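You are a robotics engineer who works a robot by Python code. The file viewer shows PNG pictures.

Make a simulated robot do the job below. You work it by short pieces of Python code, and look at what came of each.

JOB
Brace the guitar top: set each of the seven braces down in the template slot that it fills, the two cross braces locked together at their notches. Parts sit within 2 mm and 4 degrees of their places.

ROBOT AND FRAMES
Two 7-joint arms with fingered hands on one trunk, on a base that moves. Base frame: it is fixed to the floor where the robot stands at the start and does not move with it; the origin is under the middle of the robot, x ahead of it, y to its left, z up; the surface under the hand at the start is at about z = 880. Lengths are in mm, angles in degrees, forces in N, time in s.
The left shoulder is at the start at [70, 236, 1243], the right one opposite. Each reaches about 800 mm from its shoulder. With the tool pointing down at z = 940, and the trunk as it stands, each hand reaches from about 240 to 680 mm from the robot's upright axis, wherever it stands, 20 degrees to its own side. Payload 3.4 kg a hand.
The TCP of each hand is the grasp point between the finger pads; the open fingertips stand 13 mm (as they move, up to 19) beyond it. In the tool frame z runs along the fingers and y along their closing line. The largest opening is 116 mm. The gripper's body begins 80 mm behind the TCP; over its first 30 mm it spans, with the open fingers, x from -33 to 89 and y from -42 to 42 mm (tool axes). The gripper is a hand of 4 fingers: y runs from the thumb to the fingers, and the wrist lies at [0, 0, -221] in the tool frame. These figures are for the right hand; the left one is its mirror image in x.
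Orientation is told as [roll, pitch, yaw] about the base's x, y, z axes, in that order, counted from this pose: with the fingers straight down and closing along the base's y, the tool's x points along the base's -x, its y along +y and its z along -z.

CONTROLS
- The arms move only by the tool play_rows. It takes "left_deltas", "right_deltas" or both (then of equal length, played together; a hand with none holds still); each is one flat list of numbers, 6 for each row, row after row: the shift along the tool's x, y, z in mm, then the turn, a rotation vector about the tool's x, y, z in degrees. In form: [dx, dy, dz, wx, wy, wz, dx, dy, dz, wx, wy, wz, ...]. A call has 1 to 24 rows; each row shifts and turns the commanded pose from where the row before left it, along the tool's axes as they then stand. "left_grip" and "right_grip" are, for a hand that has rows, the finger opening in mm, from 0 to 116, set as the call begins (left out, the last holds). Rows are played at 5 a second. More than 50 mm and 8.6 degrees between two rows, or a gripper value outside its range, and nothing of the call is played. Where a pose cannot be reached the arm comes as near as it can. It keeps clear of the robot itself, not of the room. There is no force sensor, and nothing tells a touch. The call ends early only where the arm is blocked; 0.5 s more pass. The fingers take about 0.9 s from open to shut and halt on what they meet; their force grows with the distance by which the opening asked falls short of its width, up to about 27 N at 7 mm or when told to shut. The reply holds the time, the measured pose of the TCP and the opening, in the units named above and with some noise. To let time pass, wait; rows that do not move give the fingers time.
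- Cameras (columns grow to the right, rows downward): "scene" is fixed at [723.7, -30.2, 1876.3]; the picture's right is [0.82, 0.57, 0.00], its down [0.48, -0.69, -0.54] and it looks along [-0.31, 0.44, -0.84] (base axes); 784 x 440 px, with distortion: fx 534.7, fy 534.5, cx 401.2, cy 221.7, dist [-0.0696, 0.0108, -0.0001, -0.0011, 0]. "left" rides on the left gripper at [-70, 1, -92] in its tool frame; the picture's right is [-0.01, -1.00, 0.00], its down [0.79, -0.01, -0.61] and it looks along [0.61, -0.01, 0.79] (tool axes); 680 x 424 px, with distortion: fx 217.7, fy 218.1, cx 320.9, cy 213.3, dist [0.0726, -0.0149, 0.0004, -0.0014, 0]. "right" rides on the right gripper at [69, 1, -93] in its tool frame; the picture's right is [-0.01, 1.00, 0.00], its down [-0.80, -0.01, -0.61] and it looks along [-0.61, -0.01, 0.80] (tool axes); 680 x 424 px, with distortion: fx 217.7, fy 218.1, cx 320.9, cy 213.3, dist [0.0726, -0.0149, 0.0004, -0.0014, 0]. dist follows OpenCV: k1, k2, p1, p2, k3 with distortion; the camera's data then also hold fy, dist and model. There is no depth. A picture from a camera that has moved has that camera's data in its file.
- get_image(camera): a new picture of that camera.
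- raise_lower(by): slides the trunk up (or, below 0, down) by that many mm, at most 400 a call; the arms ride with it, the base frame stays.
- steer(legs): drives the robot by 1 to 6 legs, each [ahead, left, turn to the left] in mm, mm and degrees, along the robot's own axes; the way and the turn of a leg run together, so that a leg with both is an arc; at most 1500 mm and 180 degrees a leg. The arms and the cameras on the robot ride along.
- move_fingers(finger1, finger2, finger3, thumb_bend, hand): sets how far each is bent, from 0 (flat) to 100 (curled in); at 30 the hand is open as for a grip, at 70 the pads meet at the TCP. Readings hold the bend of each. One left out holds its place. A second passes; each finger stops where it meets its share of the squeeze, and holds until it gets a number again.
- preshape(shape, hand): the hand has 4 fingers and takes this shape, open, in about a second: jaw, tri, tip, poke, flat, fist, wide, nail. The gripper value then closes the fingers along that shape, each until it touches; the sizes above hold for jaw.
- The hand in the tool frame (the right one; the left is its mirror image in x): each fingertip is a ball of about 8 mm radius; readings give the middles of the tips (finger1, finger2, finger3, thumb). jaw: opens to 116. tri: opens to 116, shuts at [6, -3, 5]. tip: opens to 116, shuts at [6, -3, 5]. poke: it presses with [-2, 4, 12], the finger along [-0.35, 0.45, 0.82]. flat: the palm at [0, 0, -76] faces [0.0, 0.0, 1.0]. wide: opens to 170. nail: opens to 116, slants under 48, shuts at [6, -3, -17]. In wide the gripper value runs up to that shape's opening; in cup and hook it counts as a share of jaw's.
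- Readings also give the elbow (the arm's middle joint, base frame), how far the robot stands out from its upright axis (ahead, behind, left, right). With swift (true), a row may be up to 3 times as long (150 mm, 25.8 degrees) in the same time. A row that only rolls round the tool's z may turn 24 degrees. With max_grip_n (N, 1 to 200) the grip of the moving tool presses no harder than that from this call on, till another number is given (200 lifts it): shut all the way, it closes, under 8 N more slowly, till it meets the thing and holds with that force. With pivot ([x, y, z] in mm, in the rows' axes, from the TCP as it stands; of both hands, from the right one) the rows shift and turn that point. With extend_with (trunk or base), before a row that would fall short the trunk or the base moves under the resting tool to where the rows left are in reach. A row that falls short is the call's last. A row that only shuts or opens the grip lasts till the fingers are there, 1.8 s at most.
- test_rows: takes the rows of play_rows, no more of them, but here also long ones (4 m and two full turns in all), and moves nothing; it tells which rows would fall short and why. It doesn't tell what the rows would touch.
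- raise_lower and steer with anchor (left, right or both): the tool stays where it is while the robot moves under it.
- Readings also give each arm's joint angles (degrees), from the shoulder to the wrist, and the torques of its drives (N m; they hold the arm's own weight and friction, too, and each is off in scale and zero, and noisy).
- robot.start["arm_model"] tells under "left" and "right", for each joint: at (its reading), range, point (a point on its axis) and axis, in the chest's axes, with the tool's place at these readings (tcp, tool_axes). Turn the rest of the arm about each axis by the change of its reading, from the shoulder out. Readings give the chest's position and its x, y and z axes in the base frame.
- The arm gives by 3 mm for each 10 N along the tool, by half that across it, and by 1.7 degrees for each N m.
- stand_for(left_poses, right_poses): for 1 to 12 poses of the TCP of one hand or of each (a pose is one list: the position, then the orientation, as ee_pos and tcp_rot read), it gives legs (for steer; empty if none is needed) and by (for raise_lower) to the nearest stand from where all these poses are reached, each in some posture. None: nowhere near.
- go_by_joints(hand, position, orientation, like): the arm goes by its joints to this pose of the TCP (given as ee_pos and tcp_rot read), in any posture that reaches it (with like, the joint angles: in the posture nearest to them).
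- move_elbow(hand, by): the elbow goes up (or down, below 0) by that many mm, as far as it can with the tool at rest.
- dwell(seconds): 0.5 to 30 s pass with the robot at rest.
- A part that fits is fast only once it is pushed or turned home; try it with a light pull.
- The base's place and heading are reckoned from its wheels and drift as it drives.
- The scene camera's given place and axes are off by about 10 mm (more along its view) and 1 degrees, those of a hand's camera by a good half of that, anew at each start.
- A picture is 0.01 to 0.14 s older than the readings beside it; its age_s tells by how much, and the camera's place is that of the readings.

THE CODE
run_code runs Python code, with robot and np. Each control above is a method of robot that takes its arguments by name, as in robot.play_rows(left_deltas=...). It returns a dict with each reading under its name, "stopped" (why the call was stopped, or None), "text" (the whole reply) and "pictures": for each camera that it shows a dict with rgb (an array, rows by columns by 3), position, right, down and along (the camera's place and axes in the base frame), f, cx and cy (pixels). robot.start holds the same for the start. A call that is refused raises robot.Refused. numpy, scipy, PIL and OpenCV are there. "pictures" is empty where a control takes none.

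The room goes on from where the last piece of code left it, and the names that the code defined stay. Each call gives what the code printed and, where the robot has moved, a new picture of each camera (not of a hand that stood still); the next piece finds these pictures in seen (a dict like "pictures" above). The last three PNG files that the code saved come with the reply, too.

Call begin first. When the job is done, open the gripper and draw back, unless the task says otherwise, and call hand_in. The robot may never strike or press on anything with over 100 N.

Request:
begin()

```text
The code runs in /workdir/runs/start0.
t: 0.0
left_ee_pos: [333.2, 463.3, 1162.3]
left_tcp_rot: [0.0, -0.1, 0.0]
left_gripper_width: 115.9
left_shape: jaw
left_bend: [30.0, 30.0, 30.0, 30.0]
left_fingertips: [[-18.0, 66.2, 5.9], [18.7, 66.3, 4.5], [18.9, -65.7, 5.2], [-19.4, -66.1, 5.1]]
left_joint angles: [29.1, 123.2, -22.9, 111.9, -59.7, 88.4, -83.5]
left_joint torques: [3.49, 8.26, 5.84, -1.68, -0.03, -0.04, 0.03]
left_elbow: [27.7, 471.2, 1377.9]
right_ee_pos: [411.1, 5.5, 1166.6]
right_tcp_rot: [-0.1, 0.0, 0.1]
right_gripper_width: 116.0
right_shape: jaw
right_bend: [30.0, 30.0, 30.0, 30.0]
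right_fingertips: [[18.8, 65.8, 5.4], [-19.1, 65.8, 5.1], [-19.6, -65.7, 5.1], [18.9, -66.0, 4.8]]
right_joint angles: [90.6, 11.4, -64.8, 93.0, 92.0, -115.2, -7.9]
right_joint torques: [11.66, 0.06, 7.06, 0.02, 0.09, -0.05, 0.08]
right_elbow: [345.5, -266.5, 1259.0]
trunk travel left (down, up): [-750.0, 190.0]
robot x, y, heading: [1.6, -6.1, 0.0]
stands out: [452.0, 263.0, 544.0, 329.0]
chest position: [3.3, 1.8, 1243.2]
chest axes: [[1.0, 0.0, -0.0021], [0.0, 1.0, -0.0015], [0.0021, 0.0015, 1.0]]
at 0 s; pictures: scene, right, left
```

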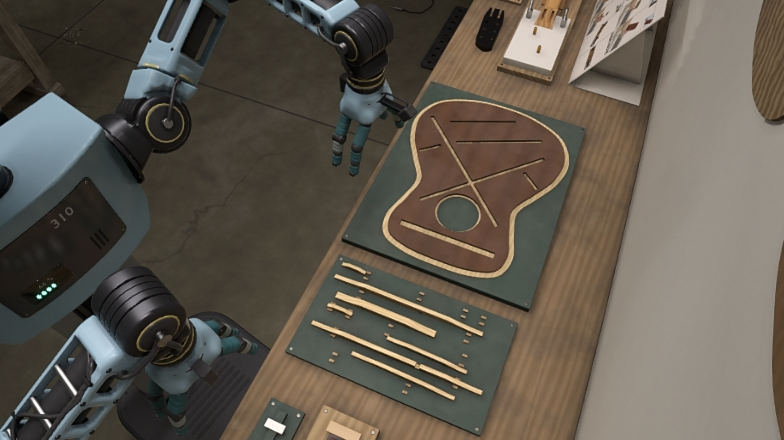

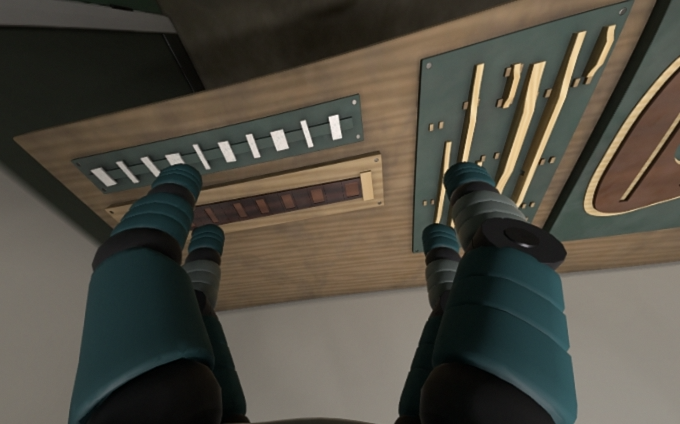

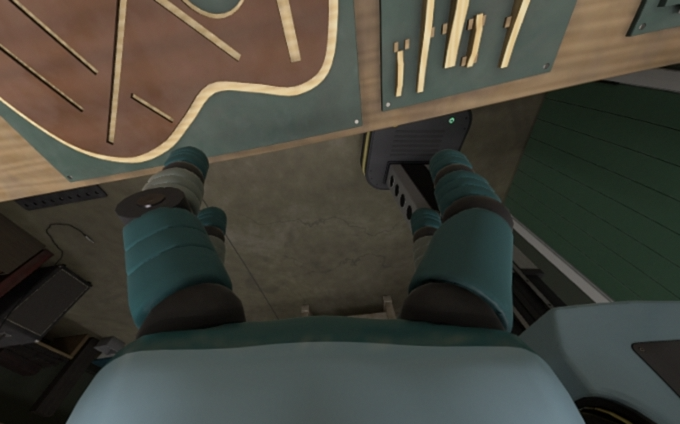

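```python
import cv2, json, os
from PIL import Image
s=robot.start
print(s.keys())
for k,v in s['pictures'].items():
    print(k,{kk:vv for kk,vv in v.items() if kk!='rgb'})
print(s['arm_model'])
im=s['pictures']['scene']['rgb']
Image.fromarray(im[230:440,270:540]).resize((1350,1050),Image.LANCZOS).save('a.png')
Image.fromarray(im[70:320,330:600]).resize((1080,1000),Image.LANCZOS).save('b.png')
```

```text
dict_keys(['stopped', 'text', 't', 'left_ee_pos', 'left_tcp_rot', 'left_gripper_width', 'left_shape', 'left_bend', 'left_fingertips', 'left_joint angles', 'left_joint torques', 'left_elbow', 'right_ee_pos', 'right_tcp_rot', 'right_gripper_width', 'right_shape', 'right_bend', 'right_fingertips', 'right_joint angles', 'right_joint torques', 'right_elbow', 'trunk travel left (down, up)', 'robot x, y, heading', 'stands out', 'chest position', 'chest axes', 'pictures', 'arm_model'])
scene {'position': array([ 723.7,  -30.2, 1876.3]), 'right': array([0.8187, 0.5742, 0.    ]), 'down': array([ 0.4841, -0.6901, -0.538 ]), 'along': array([-0.3089,  0.4404, -0.843 ]), 'f': 534.7, 'cx': 401.2, 'cy': 221.7, 'fy': 534.5, 'dist': array([-0.0696,  0.0108, -0.0001, -0.0011,  0.    ]), 'model': 'radial', 'age_s': 0.03}
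right {'position': array([ 343.8,    5.1, 1260. ]), 'right': array([ 1.05e-02,  1.00e+00, -4.00e-04]), 'down': array([ 0.7952, -0.0081,  0.6063]), 'along': array([ 0.6063, -0.0067, -0.7952]), 'f': 217.7, 'cx': 320.9, 'cy': 213.3, 'fy': 218.1, 'dist': array([ 0.0726, -0.0149,  0.0004, -0.0014,  0.    ]), 'model': 'radial', 'age_s': 0.016}
left {'position': array([ 402.2,  464.6, 1253.2]), 'right': array([ 9.1e-03, -1.0e+00,  6.0e-04]), 'down': array([-0.7952, -0.0069,  0.6063]), 'along': array([-0.6063, -0.006 , -0.7952]), 'f': 217.7, 'cx': 320.9, 'cy': 213.3, 'fy': 218.1, 'dist': array([ 0.0726, -0.0149,  0.0004, -0.0014,  0.    ]), 'model': 'radial', 'age_s': 0.044}
{'left': {'at': [29.09, 123.19, -22.92, 111.86, -59.74, 88.4, -83.45], 'range': [[-66.0, 170.0], [-23.0, 147.0], [-147.0, 147.0], [2.0, 144.0], [-164.0, 164.0], [-115.0, 115.0], [-172.0, 172.0]], 'point': [[67.4, 167.3, 0.5], [67.4, 234.2, 0.6], [45.5, 302.8, 39.9], [22.0, 469.0, 136.4], [121.6, 482.4, 148.4], [326.6, 458.9, 143.3], [326.8, 459.1, 88.3]], 'axis': [[0.0, -1.0, -0.0015], [0.8728, -0.0007, 0.488], [0.2671, -0.8362, -0.4791], [0.0363, 0.5055, -0.8621], [-0.9932, 0.1138, 0.0249], [0.1139, 0.9935, 0.0028], [-0.0034, -0.0025, 1.0]], 'slides': [False, False, False, False, False, False, False], 'tcp': [327.3, 459.5, -78.1], 'tool_axes': [[-1.0, -0.0001, -0.0034], [-0.0001, 1.0, 0.0025], [0.0034, 0.0025, -1.0]]}, 'right': {'at': [90.62, 11.43, -64.79, 93.0, 91.99, -115.22, -7.86], 'range': [[-66.0, 170.0], [-23.0, 147.0], [-147.0, 147.0], [2.0, 144.0], [-164.0, 164.0], [-115.0, 115.0], [-172.0, 172.0]], 'point': [[67.4, -171.1, 0.0], [67.4, -238.0, -0.1], [147.8, -254.3, 0.9], [340.5, -266.8, 15.5], [380.7, -184.2, 58.1], [405.9, 0.6, 146.5], [406.1, 0.7, 91.5]], 'axis': [[0.0, -1.0, -0.0015], [0.0128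, 0.0015, -0.9999], [0.9801, -0.1982, 0.0123], [-0.096, -0.4189, 0.9029], [0.1224, 0.8953, 0.4284], [0.9906, -0.137, 0.0033], [0.0036, 0.0021, -1.0]], 'slides': [False, False, False, False, False, False, False], 'tcp': [406.7, 1.0, -74.9], 'tool_axes': [[-1.0, 0.0002, -0.0036], [0.0002, 1.0, 0.0021], [0.0036, 0.0021, -1.0]]}}
at 0 s; pictures: a.png, b.png
```

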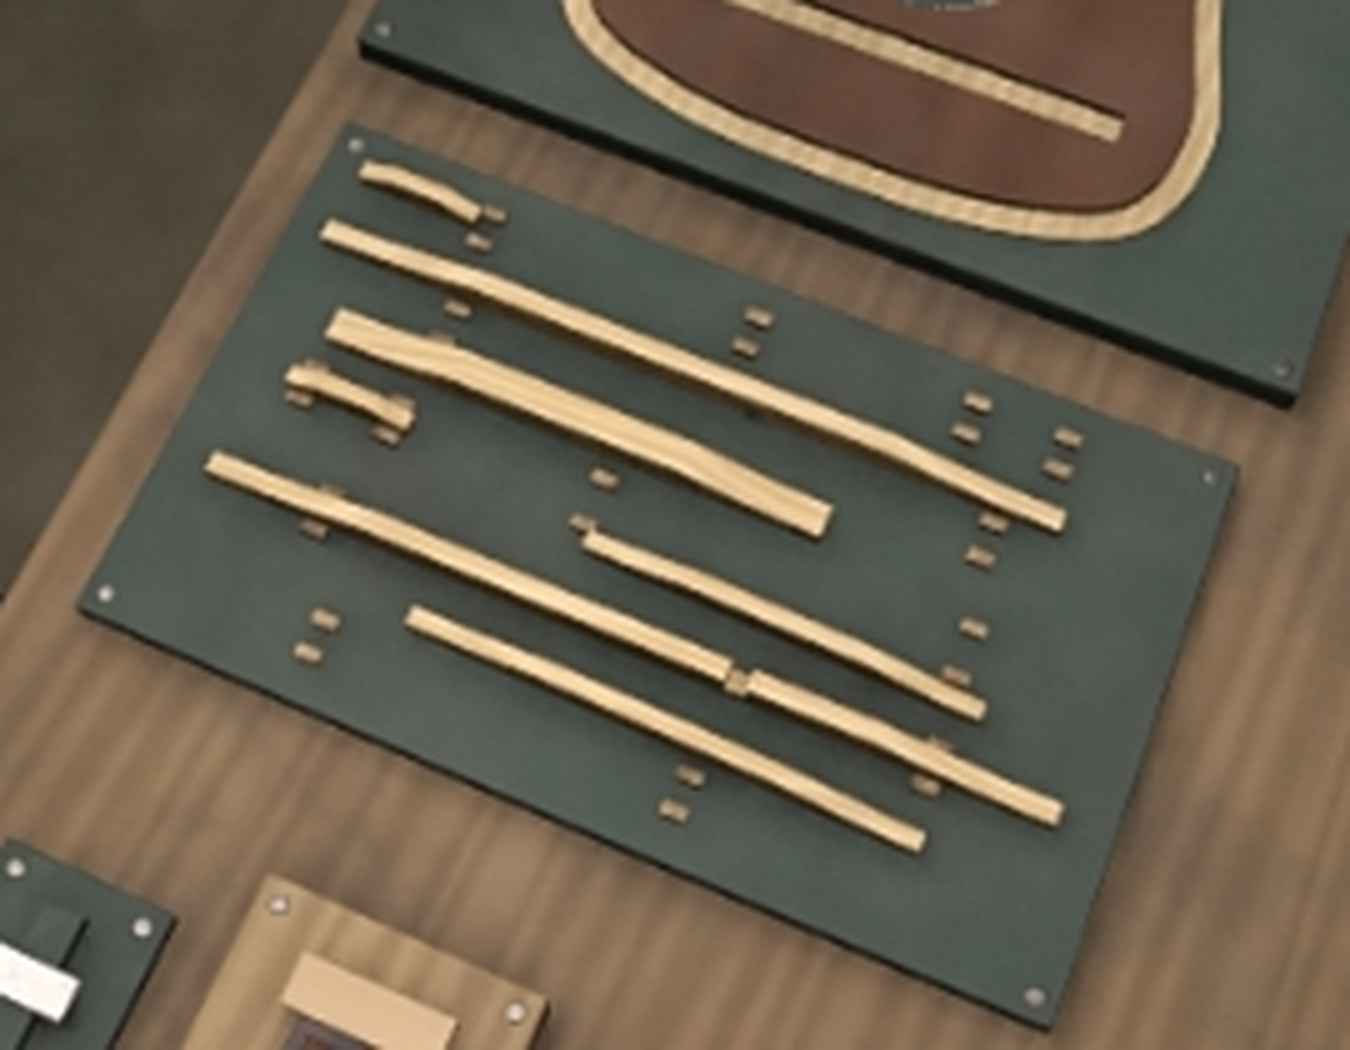

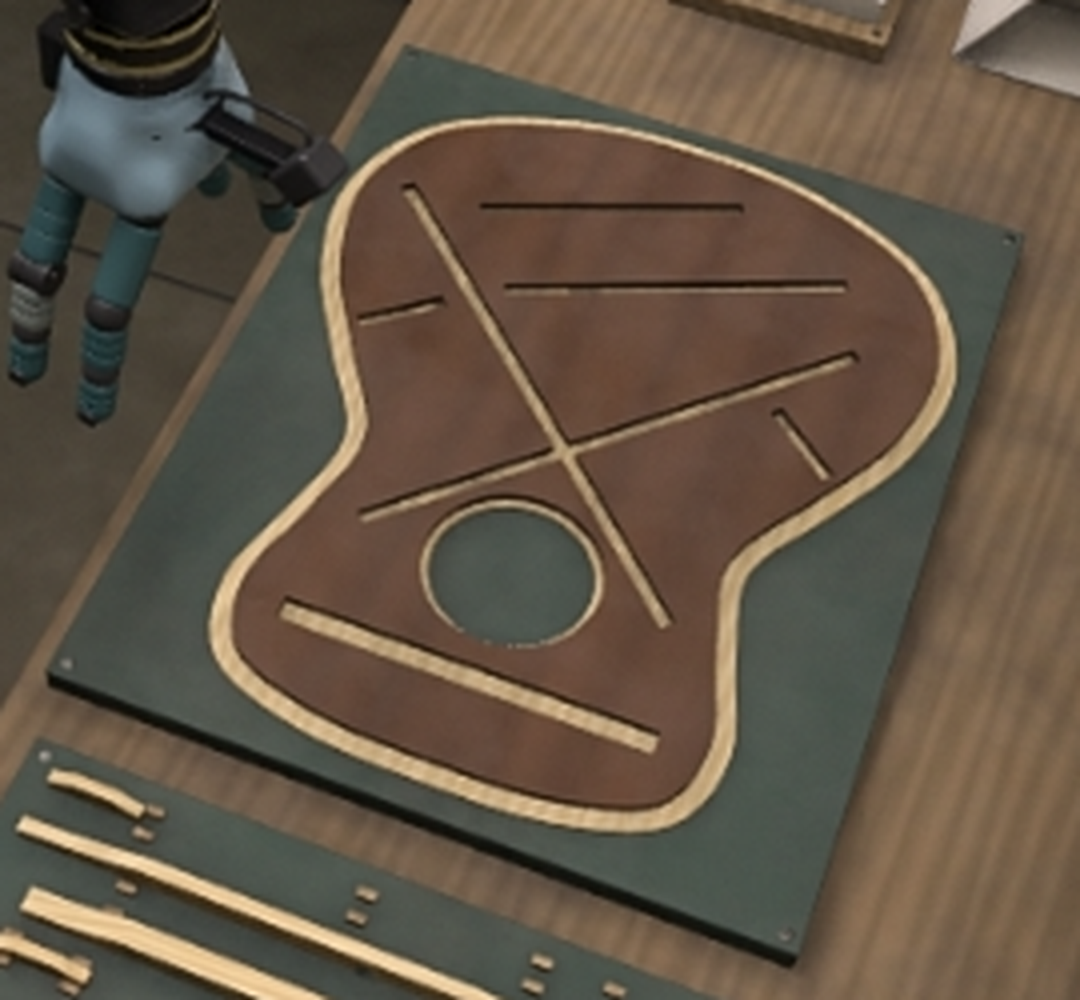

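```python
from scipy.spatial.transform import Rotation as Rot
np.set_printoptions(precision=1,suppress=True,linewidth=160)
def K(p): return np.array([[p['f'],0,p['cx']],[0,p['fy'],p['cy']],[0,0,1.]])
def CR(p): return np.array([p['right'],p['down'],p['along']]).T
def rays(p,uv):
    uv=np.array(uv,float).reshape(-1,1,2)
    n=cv2.undistortPointsIter(uv,K(p),np.array(p['dist']),None,None,(cv2.TERM_CRITERIA_COUNT|cv2.TERM_CRITERIA_EPS,50,1e-9)).reshape(-1,2)
    d=np.c_[n,np.ones(len(n))]@CR(p).T
    return d/np.linalg.norm(d,axis=1)[:,None]
def unp(p,uv,z):
    d=rays(p,uv); o=np.array(p['position'])
    return o+d*((z-o[2])/d[:,2])[:,None]
def proj(p,X):
    X=np.array(X,float).reshape(-1,3)
    c=(X-p['position'])@CR(p)
    x=c[:,0]/c[:,2]; y=c[:,1]/c[:,2]; r2=x*x+y*y
    k1,k2,p1,p2,k3=p['dist']
    f=1+k1*r2+k2*r2*r2
    xd=x*f+2*p1*x*y+p2*(r2+2*x*x); yd=y*f+p1*(r2+2*y*y)+2*p2*x*y
    return np.c_[xd*p['f']+p['cx'],yd*p['fy']+p['cy']]
sc0=s['pictures']['scene']
A=lambda x,y:((x+.5)/5-.5+270,(y+.5)/5-.5+230)
B=lambda x,y:((x+.5)/4-.5+330,(y+.5)/4-.5+70)
br={'f1':[(365,172),(478,212)],'xA':[(325,230),(1063,520)],'T':[(333,322),(826,522)],'f2':[(288,374),(412,412)],'t1':[(587,540),(984,710)],'xB':[(210,460),(1060,812)],'t2':[(410,616),(922,842)],'notchB':[(740,680),(750,410)]}
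for k,v in br.items():
    P=unp(sc0,[A(*q) for q in v],895); d=P[1]-P[0]
    print(k,P[0],P[1],P.mean(0),np.linalg.norm(d).round(1),np.degrees(np.arctan2(d[1],d[0])).round(1))
sl={'t_s':[(482,207),(742,208)],'t_l':[(506,289),(846,287)],'x1':[(408,186),(666,626)],'x2':[(361,517),(856,357)],'fa':[(359,321),(442,301)],'fb':[(778,411),(828,479)],'T':[(284,607),(657,744)],'X':[(565,453),(512,572)]}
for k,v in sl.items():
    P=unp(sc0,[B(*q) for q in v],900); d=P[1]-P[0]
    print(k,P[0],P[1],P.mean(0),np.linalg.norm(d).round(1),np.degrees(np.arctan2(d[1],d[0])).round(1))
print(unp(sc0,[A(105,594),A(356,145),A(1209,476),A(1035,996)],885))
print(unp(sc0,[B(66,664),B(412,54),B(1008,238),B(786,934)],895))
print(unp(sc0,[(221,440),(300,300),(474,0),(576,440),(672,0)],880))
```

```text
f1 [324.4 327.4 895. ] [374.  339.5 895. ] [349.2 333.5 895. ] 51.1 13.7
xA [327.7 296.9 895. ] [639.2 362.5 895. ] [483.5 329.7 895. ] 318.3 11.9
T [356.2 266.5 895. ] [564.5 309.5 895. ] [460.4 288.  895. ] 212.7 11.7
f2 [355.8 238.5 895. ] [406.  254.1 895. ] [380.9 246.3 895. ] 52.6 17.2
t1 [493.4 250.9 895. ] [653.1 281.6 895. ] [573.2 266.2 895. ] 162.6 10.9
xB [353.9 192.6 895. ] [695.8 265.1 895. ] [524.8 228.8 895. ] 349.5 12.0
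t2 [456.3 187.9 895. ] [660.1 227.2 895. ] [558.2 207.6 895. ] 207.6 10.9
notchB [572.3 239.2 895. ] [514.5 331.2 895. ] [543.4 285.2 895. ] 108.7 122.1
t_s [296.1 790.  900. ] [428.2 882.7 900. ] [362.1 836.3 900. ] 161.4 35.1
t_l [343.3 741.8 900. ] [510.5 862.3 900. ] [426.9 802.  900. ] 206.0 35.8
x1 [249.  778.4 900. ] [540.4 588.3 900. ] [394.7 683.4 900. ] 347.9 -33.1
x2 [365.4 553.1 900. ] [540.1 816.7 900. ] [452.7 684.9 900. ] 316.2 56.5
fa [285.1 670.2 900. ] [317.  711.6 900. ] [301.1 690.9 900. ] 52.3 52.4
fb [521.1 754.  900. ] [567.3 727.2 900. ] [544.2 740.6 900. ] 53.4 -30.1
T [364.5 479.8 900. ] [572.6 522.1 900. ] [468.5 501.  900. ] 212.4 11.5
X [435.6 656.7 900. ] [453.7 570.2 900. ] [444.6 613.5 900. ] 88.4 -78.2
[[352.5 129.3 885. ]
 [309.2 339.  885. ]
 [676.5 415.1 885. ]
 [721.8 206.6 885. ]]
[[287.9 385.7 895. ]
 [183.9 883.2 895. ]
 [574.  962.  895. ]
 [678.9 467.8 895. ]]
[[ 361.1  -71.1  880. ]
 [ 298.9  218.2  880. ]
 [  78.8 1278.   880. ]
 [ 878.8  291.4  880. ]
 [ 580.8 1653.9  880. ]]
at 0 s; pictures: none, as the robot has not moved
```

```python
import time,pickle
R0=np.diag([-1.,1,-1])
def RM(rpy): return Rot.from_euler('xyz',rpy,degrees=True).as_matrix()@R0
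def RPY(R): return Rot.from_matrix(R@R0.T).as_euler('xyz',degrees=True)
rr=[robot.get_image(camera='right') for i in range(6)]
print(rr[0]['text'])
np.set_printoptions(precision=2,suppress=True,linewidth=160)
for r in rr:
    p=r['pictures']['right']
    print(r.get('right_ee_pos'),r.get('right_tcp_rot'),p['position'],p['along'],p['age_s'])
Image.fromarray(s['pictures']['left']['rgb'][40:300,280:560]).resize((1120,1040),Image.LANCZOS).save('a.png')
Image.fromarray(s['pictures']['right']['rgb'][0:280,380:680]).resize((1200,1120),Image.LANCZOS).save('b.png')
for z in (100,200,300): print(unp(sc0,[(207,312),(265,350),(118,415),(235,320)],z))
```

```text
taken
None None [ 343.8    5.1 1260. ] [ 0.61 -0.01 -0.8 ] 0.016
None None [ 343.8    5.1 1260. ] [ 0.61 -0.01 -0.8 ] 0.016
None None [ 343.8    5.1 1260. ] [ 0.61 -0.01 -0.8 ] 0.016
None None [ 343.8    5.1 1260. ] [ 0.61 -0.01 -0.8 ] 0.016
None None [ 343.8    5.1 1260. ] [ 0.61 -0.01 -0.8 ] 0.016
None None [ 343.8    5.1 1260. ] [ 0.61 -0.01 -0.8 ] 0.016
[[-276.8   182.54  100.  ]
 [  -9.8   199.87  100.  ]
 [-254.22 -248.94  100.  ]
 [-172.41  219.44  100.  ]]
[[-220.48  170.57  200.  ]
 [  31.5   186.92  200.  ]
 [-199.17 -236.62  200.  ]
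 [-121.96  205.39  200.  ]]
[[-164.15  158.59  300.  ]
 [  72.79  173.97  300.  ]
 [-144.11 -224.31  300.  ]
 [ -71.51  191.33  300.  ]]
at 0 s; pictures: a.png, b.png
```

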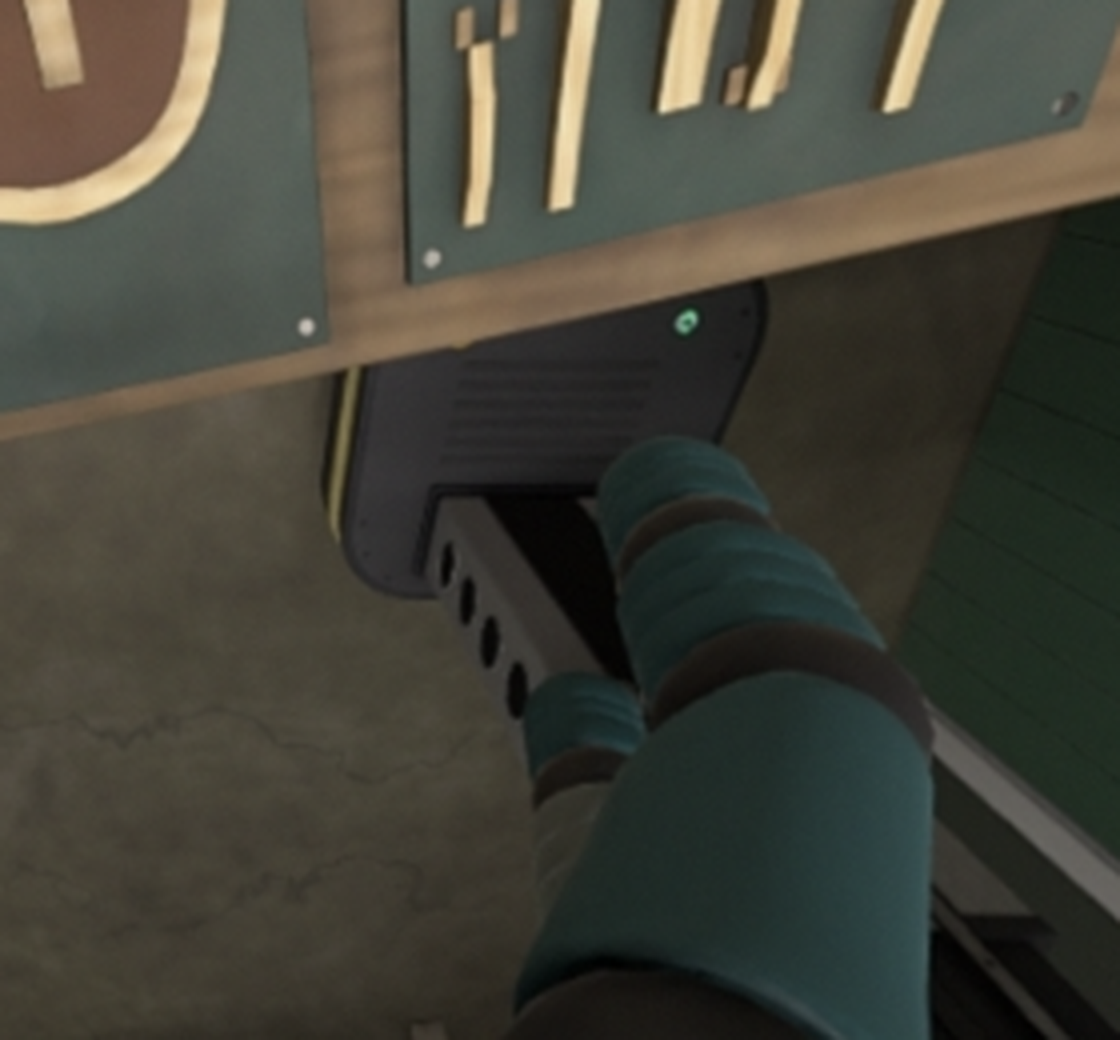

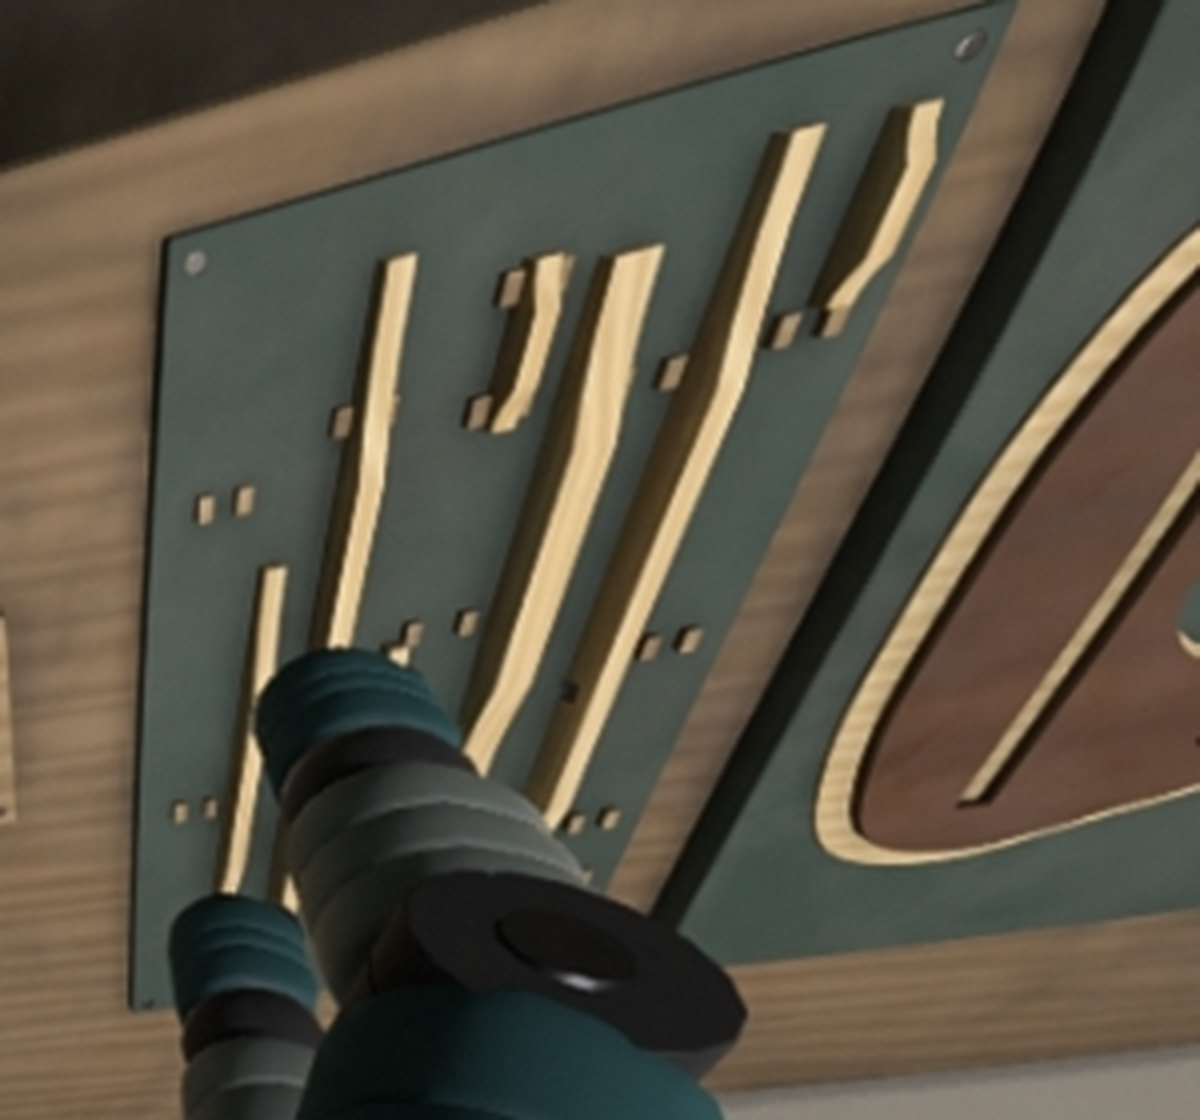

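```python
r=robot.steer(legs=[[0,0,11.7],[0,330,0]])
print(r['text'])
```

```text
t: 3.3
left_ee_pos: [170.2, 834.0, 1163.1]
left_tcp_rot: [0.1, 0.1, 11.4]
left_gripper_width: 115.9
left_shape: jaw
left_bend: [30.0, 30.0, 30.0, 30.0]
left_fingertips: [[-18.0, 66.2, 5.9], [18.7, 66.3, 4.5], [18.9, -65.7, 5.2], [-19.4, -66.1, 5.1]]
left_joint angles: [29.1, 123.2, -22.8, 111.9, -59.6, 88.5, -83.4]
left_joint torques: [3.77, 7.47, 5.57, -1.87, -0.12, -0.11, 0.03]
left_elbow: [-133.5, 785.8, 1378.4]
right_ee_pos: [339.9, 401.8, 1166.3]
right_tcp_rot: [0.0, 0.2, 11.6]
right_gripper_width: 116.0
right_shape: jaw
right_bend: [30.0, 30.0, 30.0, 30.0]
right_fingertips: [[18.8, 65.8, 5.4], [-19.1, 65.8, 5.1], [-19.6, -65.7, 5.1], [18.9, -66.0, 4.8]]
right_joint angles: [90.6, 11.5, -64.8, 92.9, 92.0, -115.3, -8.0]
right_joint torques: [12.1, -0.37, 6.82, 0.14, 0.03, 0.03, 0.11]
right_elbow: [325.9, 125.2, 1258.8]
trunk travel left (down, up): [-750.0, 190.0]
robot x, y, heading: [-66.3, 319.4, 11.1]
stands out: [452.0, 263.0, 540.0, 332.0]
chest position: [-61.9, 317.4, 1244.0]
chest axes: [[0.9798, 0.1998, -0.002], [-0.1998, 0.9798, 0.0007], [0.0021, -0.0002, 1.0]]
at 3 s; pictures: scene, right, left
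```

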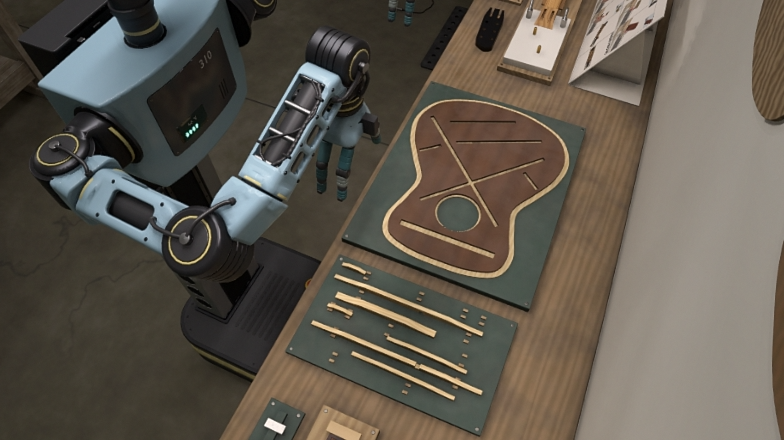

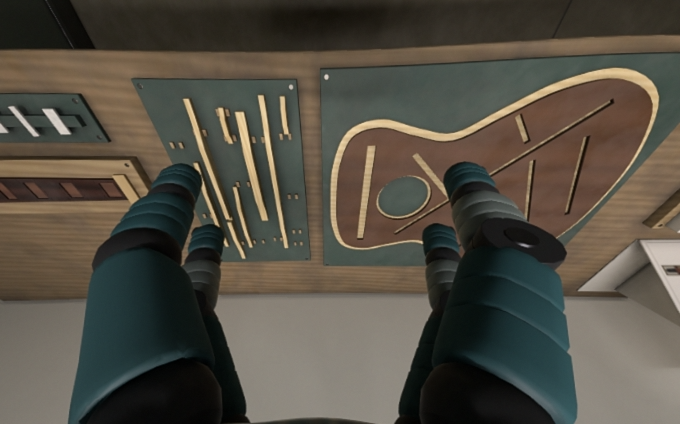

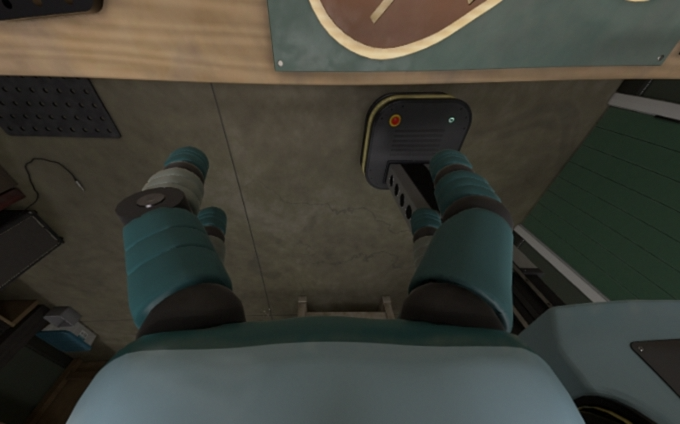

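```python
TH=11.7
RW=Rot.from_euler('z',TH,degrees=True).as_matrix()   # W (bench frame) -> base
last=r
def upd(r):
    global last
    if 'right_ee_pos' in r and r['right_ee_pos'] is not None: last=r
    if r.get('stopped'): print('STOPPED',r['stopped'])
    return r
def pose(h,r=None):
    r=r or last
    return RW.T@np.array(r[h+'_ee_pos']), RW.T@RM(r[h+'_tcp_rot'])
def show(h,r=None):
    r=r or last
    p,R=pose(h,r); print(h,p,RPY(R),'w',r[h+'_gripper_width'],'q',r[h+'_joint angles'])
def mkrows(p0,Ra,p1,Rb,step=40,astep=8,n=None,rv=None):
    if rv is None: rv=Rot.from_matrix(Ra.T@Rb).as_rotvec(degrees=True)
    if n is None: n=int(max(1,np.ceil(np.linalg.norm(p1-p0)/step),np.ceil(np.linalg.norm(rv)/astep)))
    rows=[];R=Ra.copy();dR=Rot.from_rotvec(rv/n,degrees=True).as_matrix()
    for i in range(n):
        rows.append(list(R.T@(p1-p0)/n)+list(rv/n)); R=R@dR
    return rows
def play(h,rows,grip=None,**kw):
    for i in range(0,len(rows),24):
        a={h+'_deltas':[float(x) for row in rows[i:i+24] for x in row]}
        if grip is not None: a[h+'_grip']=grip
        r=upd(robot.play_rows(**a,**kw))
        if r.get('stopped'): print(r['text']); break
    return r
def goto(h,p,rpy,step=40,astep=8,grip=None,test=False,**kw):
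    p0,Ra=pose(h); rows=mkrows(p0,Ra,np.array(p,float),RM(rpy),step,astep)
    if test:
        return robot.test_rows(**{h+'_deltas':[float(x) for row in rows for x in row]})['text']
    return play(h,rows,grip,**kw)
def toW(p):
    q=dict(p)
    for k in ('position','right','down','along'): q[k]=RW.T@np.array(p[k])
    return q
show('right');show('left')
print(goto('right',[300,100,1020],[0,0,0],test=True))
r=goto('right',[300,100,1020],[0,0,0]); show('right'); print(r['text'])
for i in range(4):
    r=upd(robot.dwell(seconds=0.5)); show('right')
```

```text
right [ 414.32  324.52 1166.3 ] [-0.   0.2 -0.1] w 116.0 q [90.6, 11.5, -64.8, 92.9, 92.0, -115.3, -8.0]
left [ 335.79  782.16 1163.1 ] [ 0.1  0.1 -0.3] w 115.9 q [29.1, 123.2, -22.8, 111.9, -59.6, 88.5, -83.4]
right hand would fall short: row 8 (row 8: joint 4 at its end (1 is at the shoulder); short by 13.0 mm and 0.0 degrees; the last pose is in reach with the trunk moved by -100.0 mm; with extend_with the robot looks for a place from which the rows are in reach)
right fingertips at the last pose, as now bent (base frame): [[240.0, 220.0, 1016.0], [277.0, 228.0, 1016.0], [303.0, 99.0, 1016.0], [266.0, 91.0, 1016.0]]
right [ 305.11  112.77 1027.8 ] [-0.1  0.2 -0.1] w 116.0 q [84.3, 72.6, -82.7, 144.1, 90.5, -92.5, -18.6]
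t: 6.4
left_ee_pos: [168.9, 836.5, 1162.4]
left_tcp_rot: [0.0, 0.1, 11.6]
left_gripper_width: 115.9
left_shape: jaw
left_bend: [30.0, 30.0, 30.0, 30.0]
left_fingertips: [[-18.0, 66.2, 5.9], [18.7, 66.3, 4.5], [18.9, -65.7, 5.2], [-19.4, -66.1, 5.1]]
left_joint angles: [28.9, 123.0, -22.9, 111.6, -59.8, 88.5, -83.6]
left_joint torques: [3.57, 8.47, 5.85, -1.66, -0.03, -0.02, 0.02]
left_elbow: [-132.0, 787.9, 1378.4]
right_ee_pos: [275.9, 172.3, 1027.8]
right_tcp_rot: [-0.1, 0.2, 11.6]
right_gripper_width: 116.0
right_shape: jaw
right_bend: [30.0, 30.0, 30.0, 30.0]
right_fingertips: [[18.8, 65.8, 5.4], [-19.1, 65.8, 5.1], [-19.6, -65.7, 5.1], [18.9, -66.0, 4.8]]
right_joint angles: [84.3, 72.6, -82.7, 144.1, 90.5, -92.5, -18.6]
right_joint torques: [5.81, 0.97, 5.67, 0.12, 0.04, 0.0, 0.11]
right_elbow: [210.7, -126.3, 1238.1]
right hand out of reach, approached as far as the arm can: row 8 (row 8: joint 4 at its end (1 is at the shoulder); short by 13.0 mm and 0.0 degrees)
right joints allow a turn about the tool's z of: [190.0, -150.0]
trunk travel left (down, up): [-750.0, 190.0]
robot x, y, heading: [-66.2, 319.5, 11.1]
stands out: [427.0, 263.0, 543.0, 548.0]
chest position: [-63.2, 319.4, 1242.7]
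chest axes: [[0.9798, 0.1999, -0.0014], [-0.1999, 0.9798, -0.0005], [0.0012, 0.0007, 1.0]]
right [ 305.09  112.67 1027.8 ] [-0.1  0.2 -0.1] w 116.0 q [84.2, 72.7, -82.7, 144.1, 90.5, -92.5, -18.6]
right [ 305.09  112.67 1027.8 ] [-0.1  0.2 -0.1] w 116.0 q [84.2, 72.7, -82.7, 144.1, 90.5, -92.5, -18.6]
right [ 305.09  112.67 1027.8 ] [-0.1  0.2 -0.1] w 116.0 q [84.2, 72.7, -82.7, 144.1, 90.5, -92.5, -18.6]
right [ 305.09  112.67 1027.8 ] [-0.1  0.2 -0.1] w 116.0 q [84.2, 72.7, -82.7, 144.1, 90.5, -92.5, -18.6]
at 8 s; pictures: scene, right
```

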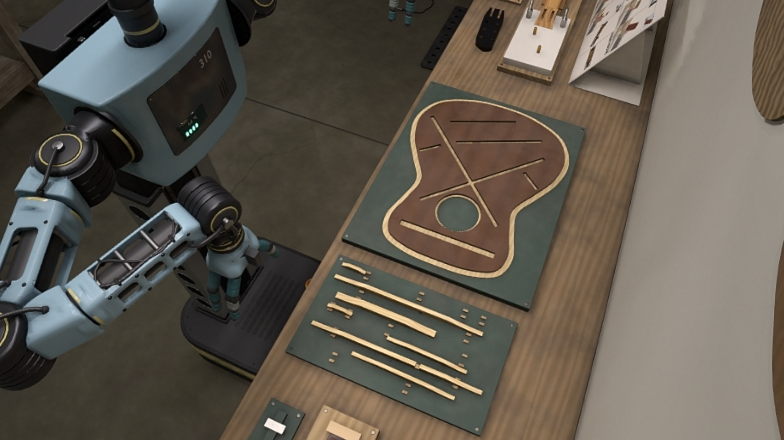

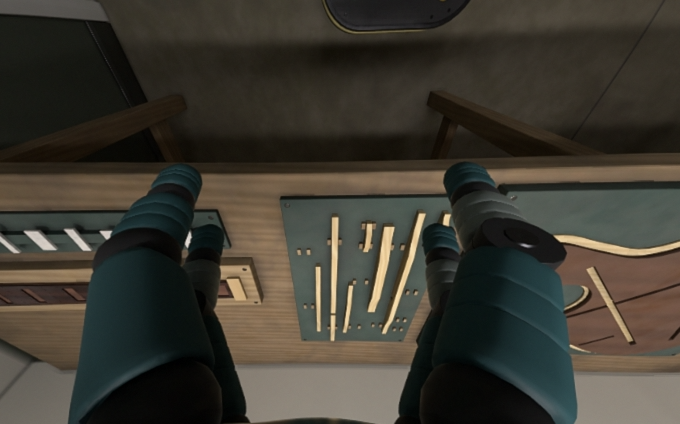

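```python
p=toW(seen['right'])
print(unp(p,[(186,95),(186,108),(430,92),(428,106),(441,92)],0))
for z in (50,150,250): print(unp(p,[(400,32),(350,33),(325,10),(468,5)],z))
print(unp(p,[(100,168),(320,165),(600,160)],880))
print(RW.T@np.array(last['robot x, y, heading'][:2]+[0]))
Image.fromarray(p['rgb'][::-1,::-1]).resize((1360,848),Image.LANCZOS).save('a.png')
```

```text
[[ 420.78 -488.72    0.  ]
 [ 472.93 -509.97    0.  ]
 [ 417.57  595.95    0.  ]
 [ 473.19  604.22    0.  ]
 [ 419.28  643.9     0.  ]]
[[215.72 405.27  50.  ]
 [214.04 221.61  50.  ]
 [153.33 129.14  50.  ]
 [154.26 622.52  50.  ]]
[[217.64 378.03 150.  ]
 [216.12 211.52 150.  ]
 [161.08 127.7  150.  ]
 [161.92 574.97 150.  ]]
[[219.56 350.78 250.  ]
 [218.19 201.43 250.  ]
 [168.83 126.25 250.  ]
 [169.58 527.43 250.  ]]
[[ 351.17 -139.51  880.  ]
 [ 347.21  111.14  880.  ]
 [ 348.55  420.09  880.  ]]
[ -0.03 326.29   0.  ]
at 8 s; pictures: a.png
```

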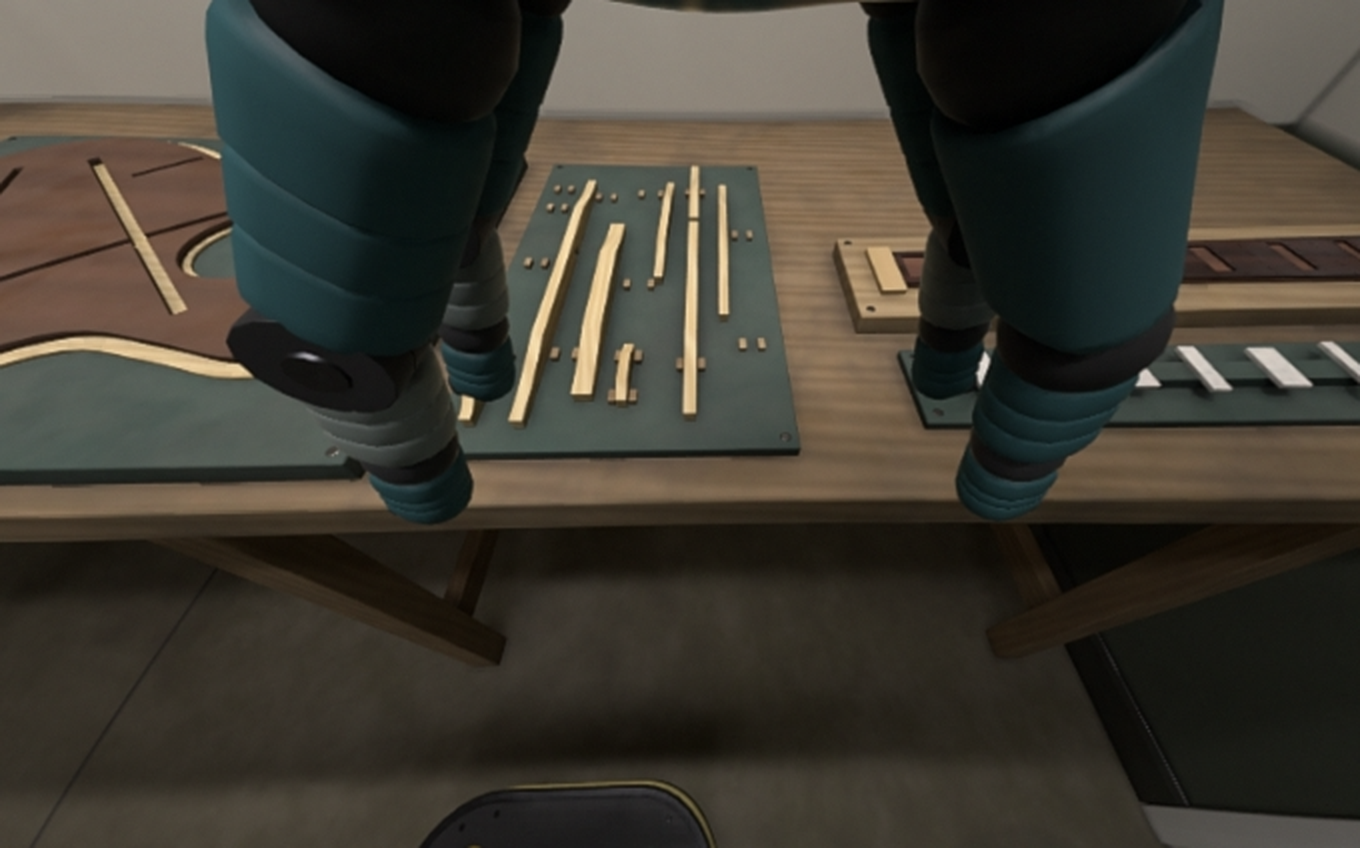

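```python
r=goto('right',[380,130,1080],[0,0,0]); show('right')
r=upd(robot.steer(legs=[[0,310,0],[105,0,0]])); print(r['text'])
print(RW.T@np.array(last['chest position'])); show('right'); show('left')
```

```text
right [ 378.79  127.33 1081.  ] [-0.1  0.3 -0.1] w 116.0 q [89.4, 59.8, -77.6, 126.0, 96.9, -99.9, -23.2]
t: 13.5
left_ee_pos: [202.2, 1169.2, 1163.5]
left_tcp_rot: [-0.1, 0.1, 11.9]
left_gripper_width: 115.9
left_shape: jaw
left_bend: [30.0, 30.0, 30.0, 30.0]
left_fingertips: [[-18.0, 66.2, 5.9], [18.7, 66.3, 4.5], [18.9, -65.7, 5.2], [-19.4, -66.1, 5.1]]
left_joint angles: [29.1, 123.1, -23.0, 111.7, -59.7, 88.5, -83.6]
left_joint torques: [3.12, 7.58, 6.01, -1.82, -0.11, 0.02, 0.07]
left_elbow: [-96.6, 1114.4, 1380.3]
right_ee_pos: [383.8, 535.5, 1080.2]
right_tcp_rot: [-0.1, 0.0, 11.9]
right_gripper_width: 116.0
right_shape: jaw
right_bend: [30.0, 30.0, 30.0, 30.0]
right_fingertips: [[18.8, 65.8, 5.4], [-19.1, 65.8, 5.1], [-19.6, -65.7, 5.1], [18.9, -66.0, 4.8]]
right_joint angles: [89.4, 59.9, -77.6, 126.2, 96.8, -99.8, -23.1]
right_joint torques: [8.34, -0.44, 6.63, -0.7, 0.04, -0.02, 0.05]
right_elbow: [295.9, 246.4, 1248.1]
trunk travel left (down, up): [-750.0, 190.0]
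robot x, y, heading: [-24.3, 645.2, 11.8]
stands out: [426.0, 263.0, 543.0, 523.0]
chest position: [-23.6, 649.9, 1244.0]
chest axes: [[0.9784, 0.2069, -0.0007], [-0.2069, 0.9784, -0.0005], [0.0005, 0.0007, 1.0]]
[ 108.68  641.18 1244.  ]
right [ 484.42  446.54 1080.2 ] [-0.1  0.   0.2] w 116.0 q [89.4, 59.9, -77.6, 126.2, 96.8, -99.8, -23.1]
left [ 435.1 1103.9 1163.5] [-0.1  0.1  0.2] w 115.9 q [29.1, 123.1, -23.0, 111.7, -59.7, 88.5, -83.6]
at 13 s; pictures: scene, right, left
```

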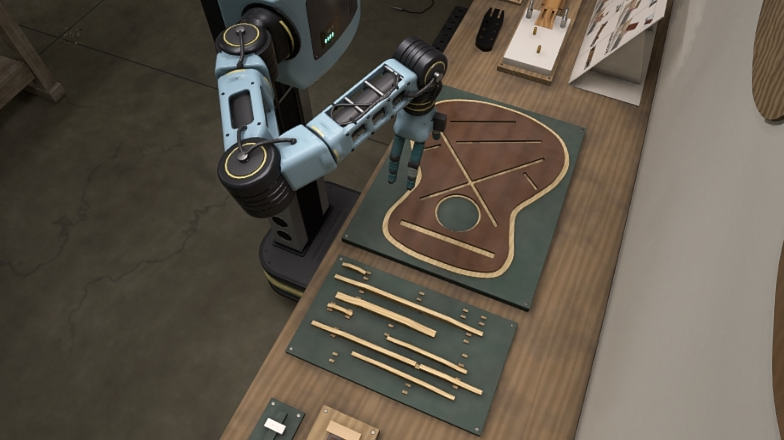

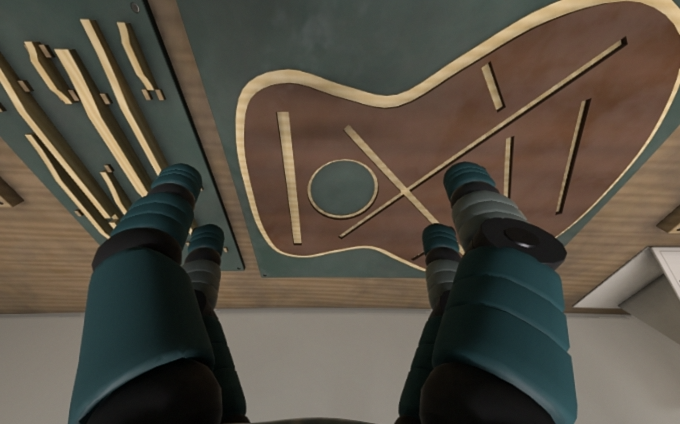

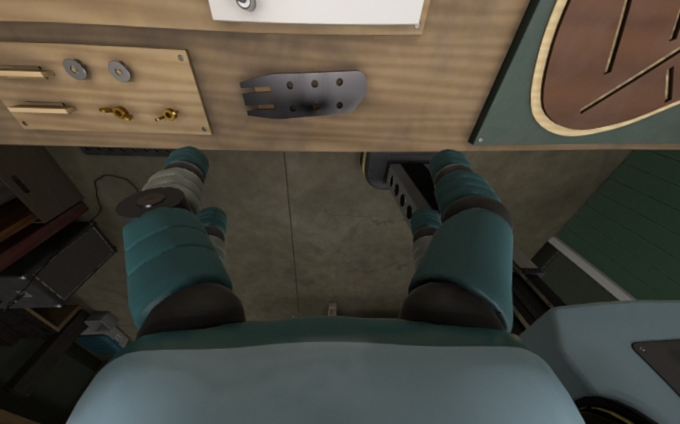

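```python
views=[]
def snap(h='right',tag=''):
    g=robot.get_image(camera=h)
    p=toW(g['pictures'][h]); p['h']=h; p['tag']=tag
    p['tp'],p['tR']=pose(h); p['w']=last[h+'_gripper_width']; p['tips']=last[h+'_fingertips']
    views.append(p); return p
def sheet(vs,name='a.png',cols=3,rot=True):
    ims=[]
    for v in vs:
        im=np.ascontiguousarray(v['rgb'][::-1,::-1] if (rot and v['h']=='right') else v['rgb']).copy()
        i=[k for k,x in enumerate(views) if x is v][0]
        cv2.putText(im,str(i),(5,25),0,0.8,(255,255,0),2); ims.append(im)
    while len(ims)%cols: ims.append(np.zeros_like(ims[0]))
    Image.fromarray(np.vstack([np.hstack(ims[i:i+cols]) for i in range(0,len(ims),cols)])).save(name)
r=upd(robot.preshape(shape='wide',hand='right'))
plan=[([520,400,1000],[0,0,0]),([560,400,960],[0,0,0]),([560,540,1000],[0,0,45]),([520,600,1000],[0,0,-45]),([460,650,980],[0,0,-45]),([520,700,980],[0,0,24]),([580,620,980],[0,0,45]),([620,600,980],[0,0,0]),([500,600,1040],[0,20,0])]
for p_,o_ in plan:
    t=goto('right',p_,o_,test=True)
    if 'short' in t: print(p_,t); continue
    r=goto('right',p_,o_); upd(robot.dwell(seconds=0.5)); show('right'); snap()
sheet(views)
```

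```text
right [ 518.42  396.71 1001.2 ] [0.  0.1 0.2] w 168.9 q [79.9, 65.4, -82.7, 119.8, 85.4, -90.5, -35.9]
right [563.08 402.27 959.3 ] [ 0.  -0.1 -0.3] w 168.9 q [76.3, 57.8, -84.6, 107.5, 81.1, -86.1, -39.8]
right [558.28 542.36 999.3 ] [ 0.   0.2 45.2] w 168.9 q [82.6, 35.2, -85.8, 103.4, 84.1, -91.5, -67.0]
right [ 519.43  599.83 1000.7 ] [ -0.1  -0.1 -45.1] w 168.9 q [81.3, 27.0, -84.1, 106.6, 83.0, -94.1, 34.3]
right [458.47 650.14 980.7 ] [  0.5   0.1 -45.2] w 168.9 q [78.3, 19.2, -86.6, 111.9, 79.3, -93.2, 47.4]
right [521.21 699.64 980.  ] [-0.1  0.2 24.1] w 168.9 q [81.9, 6.8, -88.4, 88.9, 82.0, -90.5, -31.9]
right [581.98 621.29 979.1 ] [-0.1 -0.1 45.3] w 168.9 q [83.2, 18.6, -88.7, 87.8, 83.4, -88.6, -65.7]
right [618.79 597.33 980.1 ] [-0.1  0.4 -0.2] w 168.9 q [82.2, 18.8, -86.8, 79.6, 82.8, -89.3, -28.9]
right [ 503.22  597.98 1040.8 ] [ 0.  19.7  0.2] w 168.9 q [82.9, 22.6, -80.4, 92.2, 102.5, -103.6, -17.9]
at 34 s; pictures: scene, right
```

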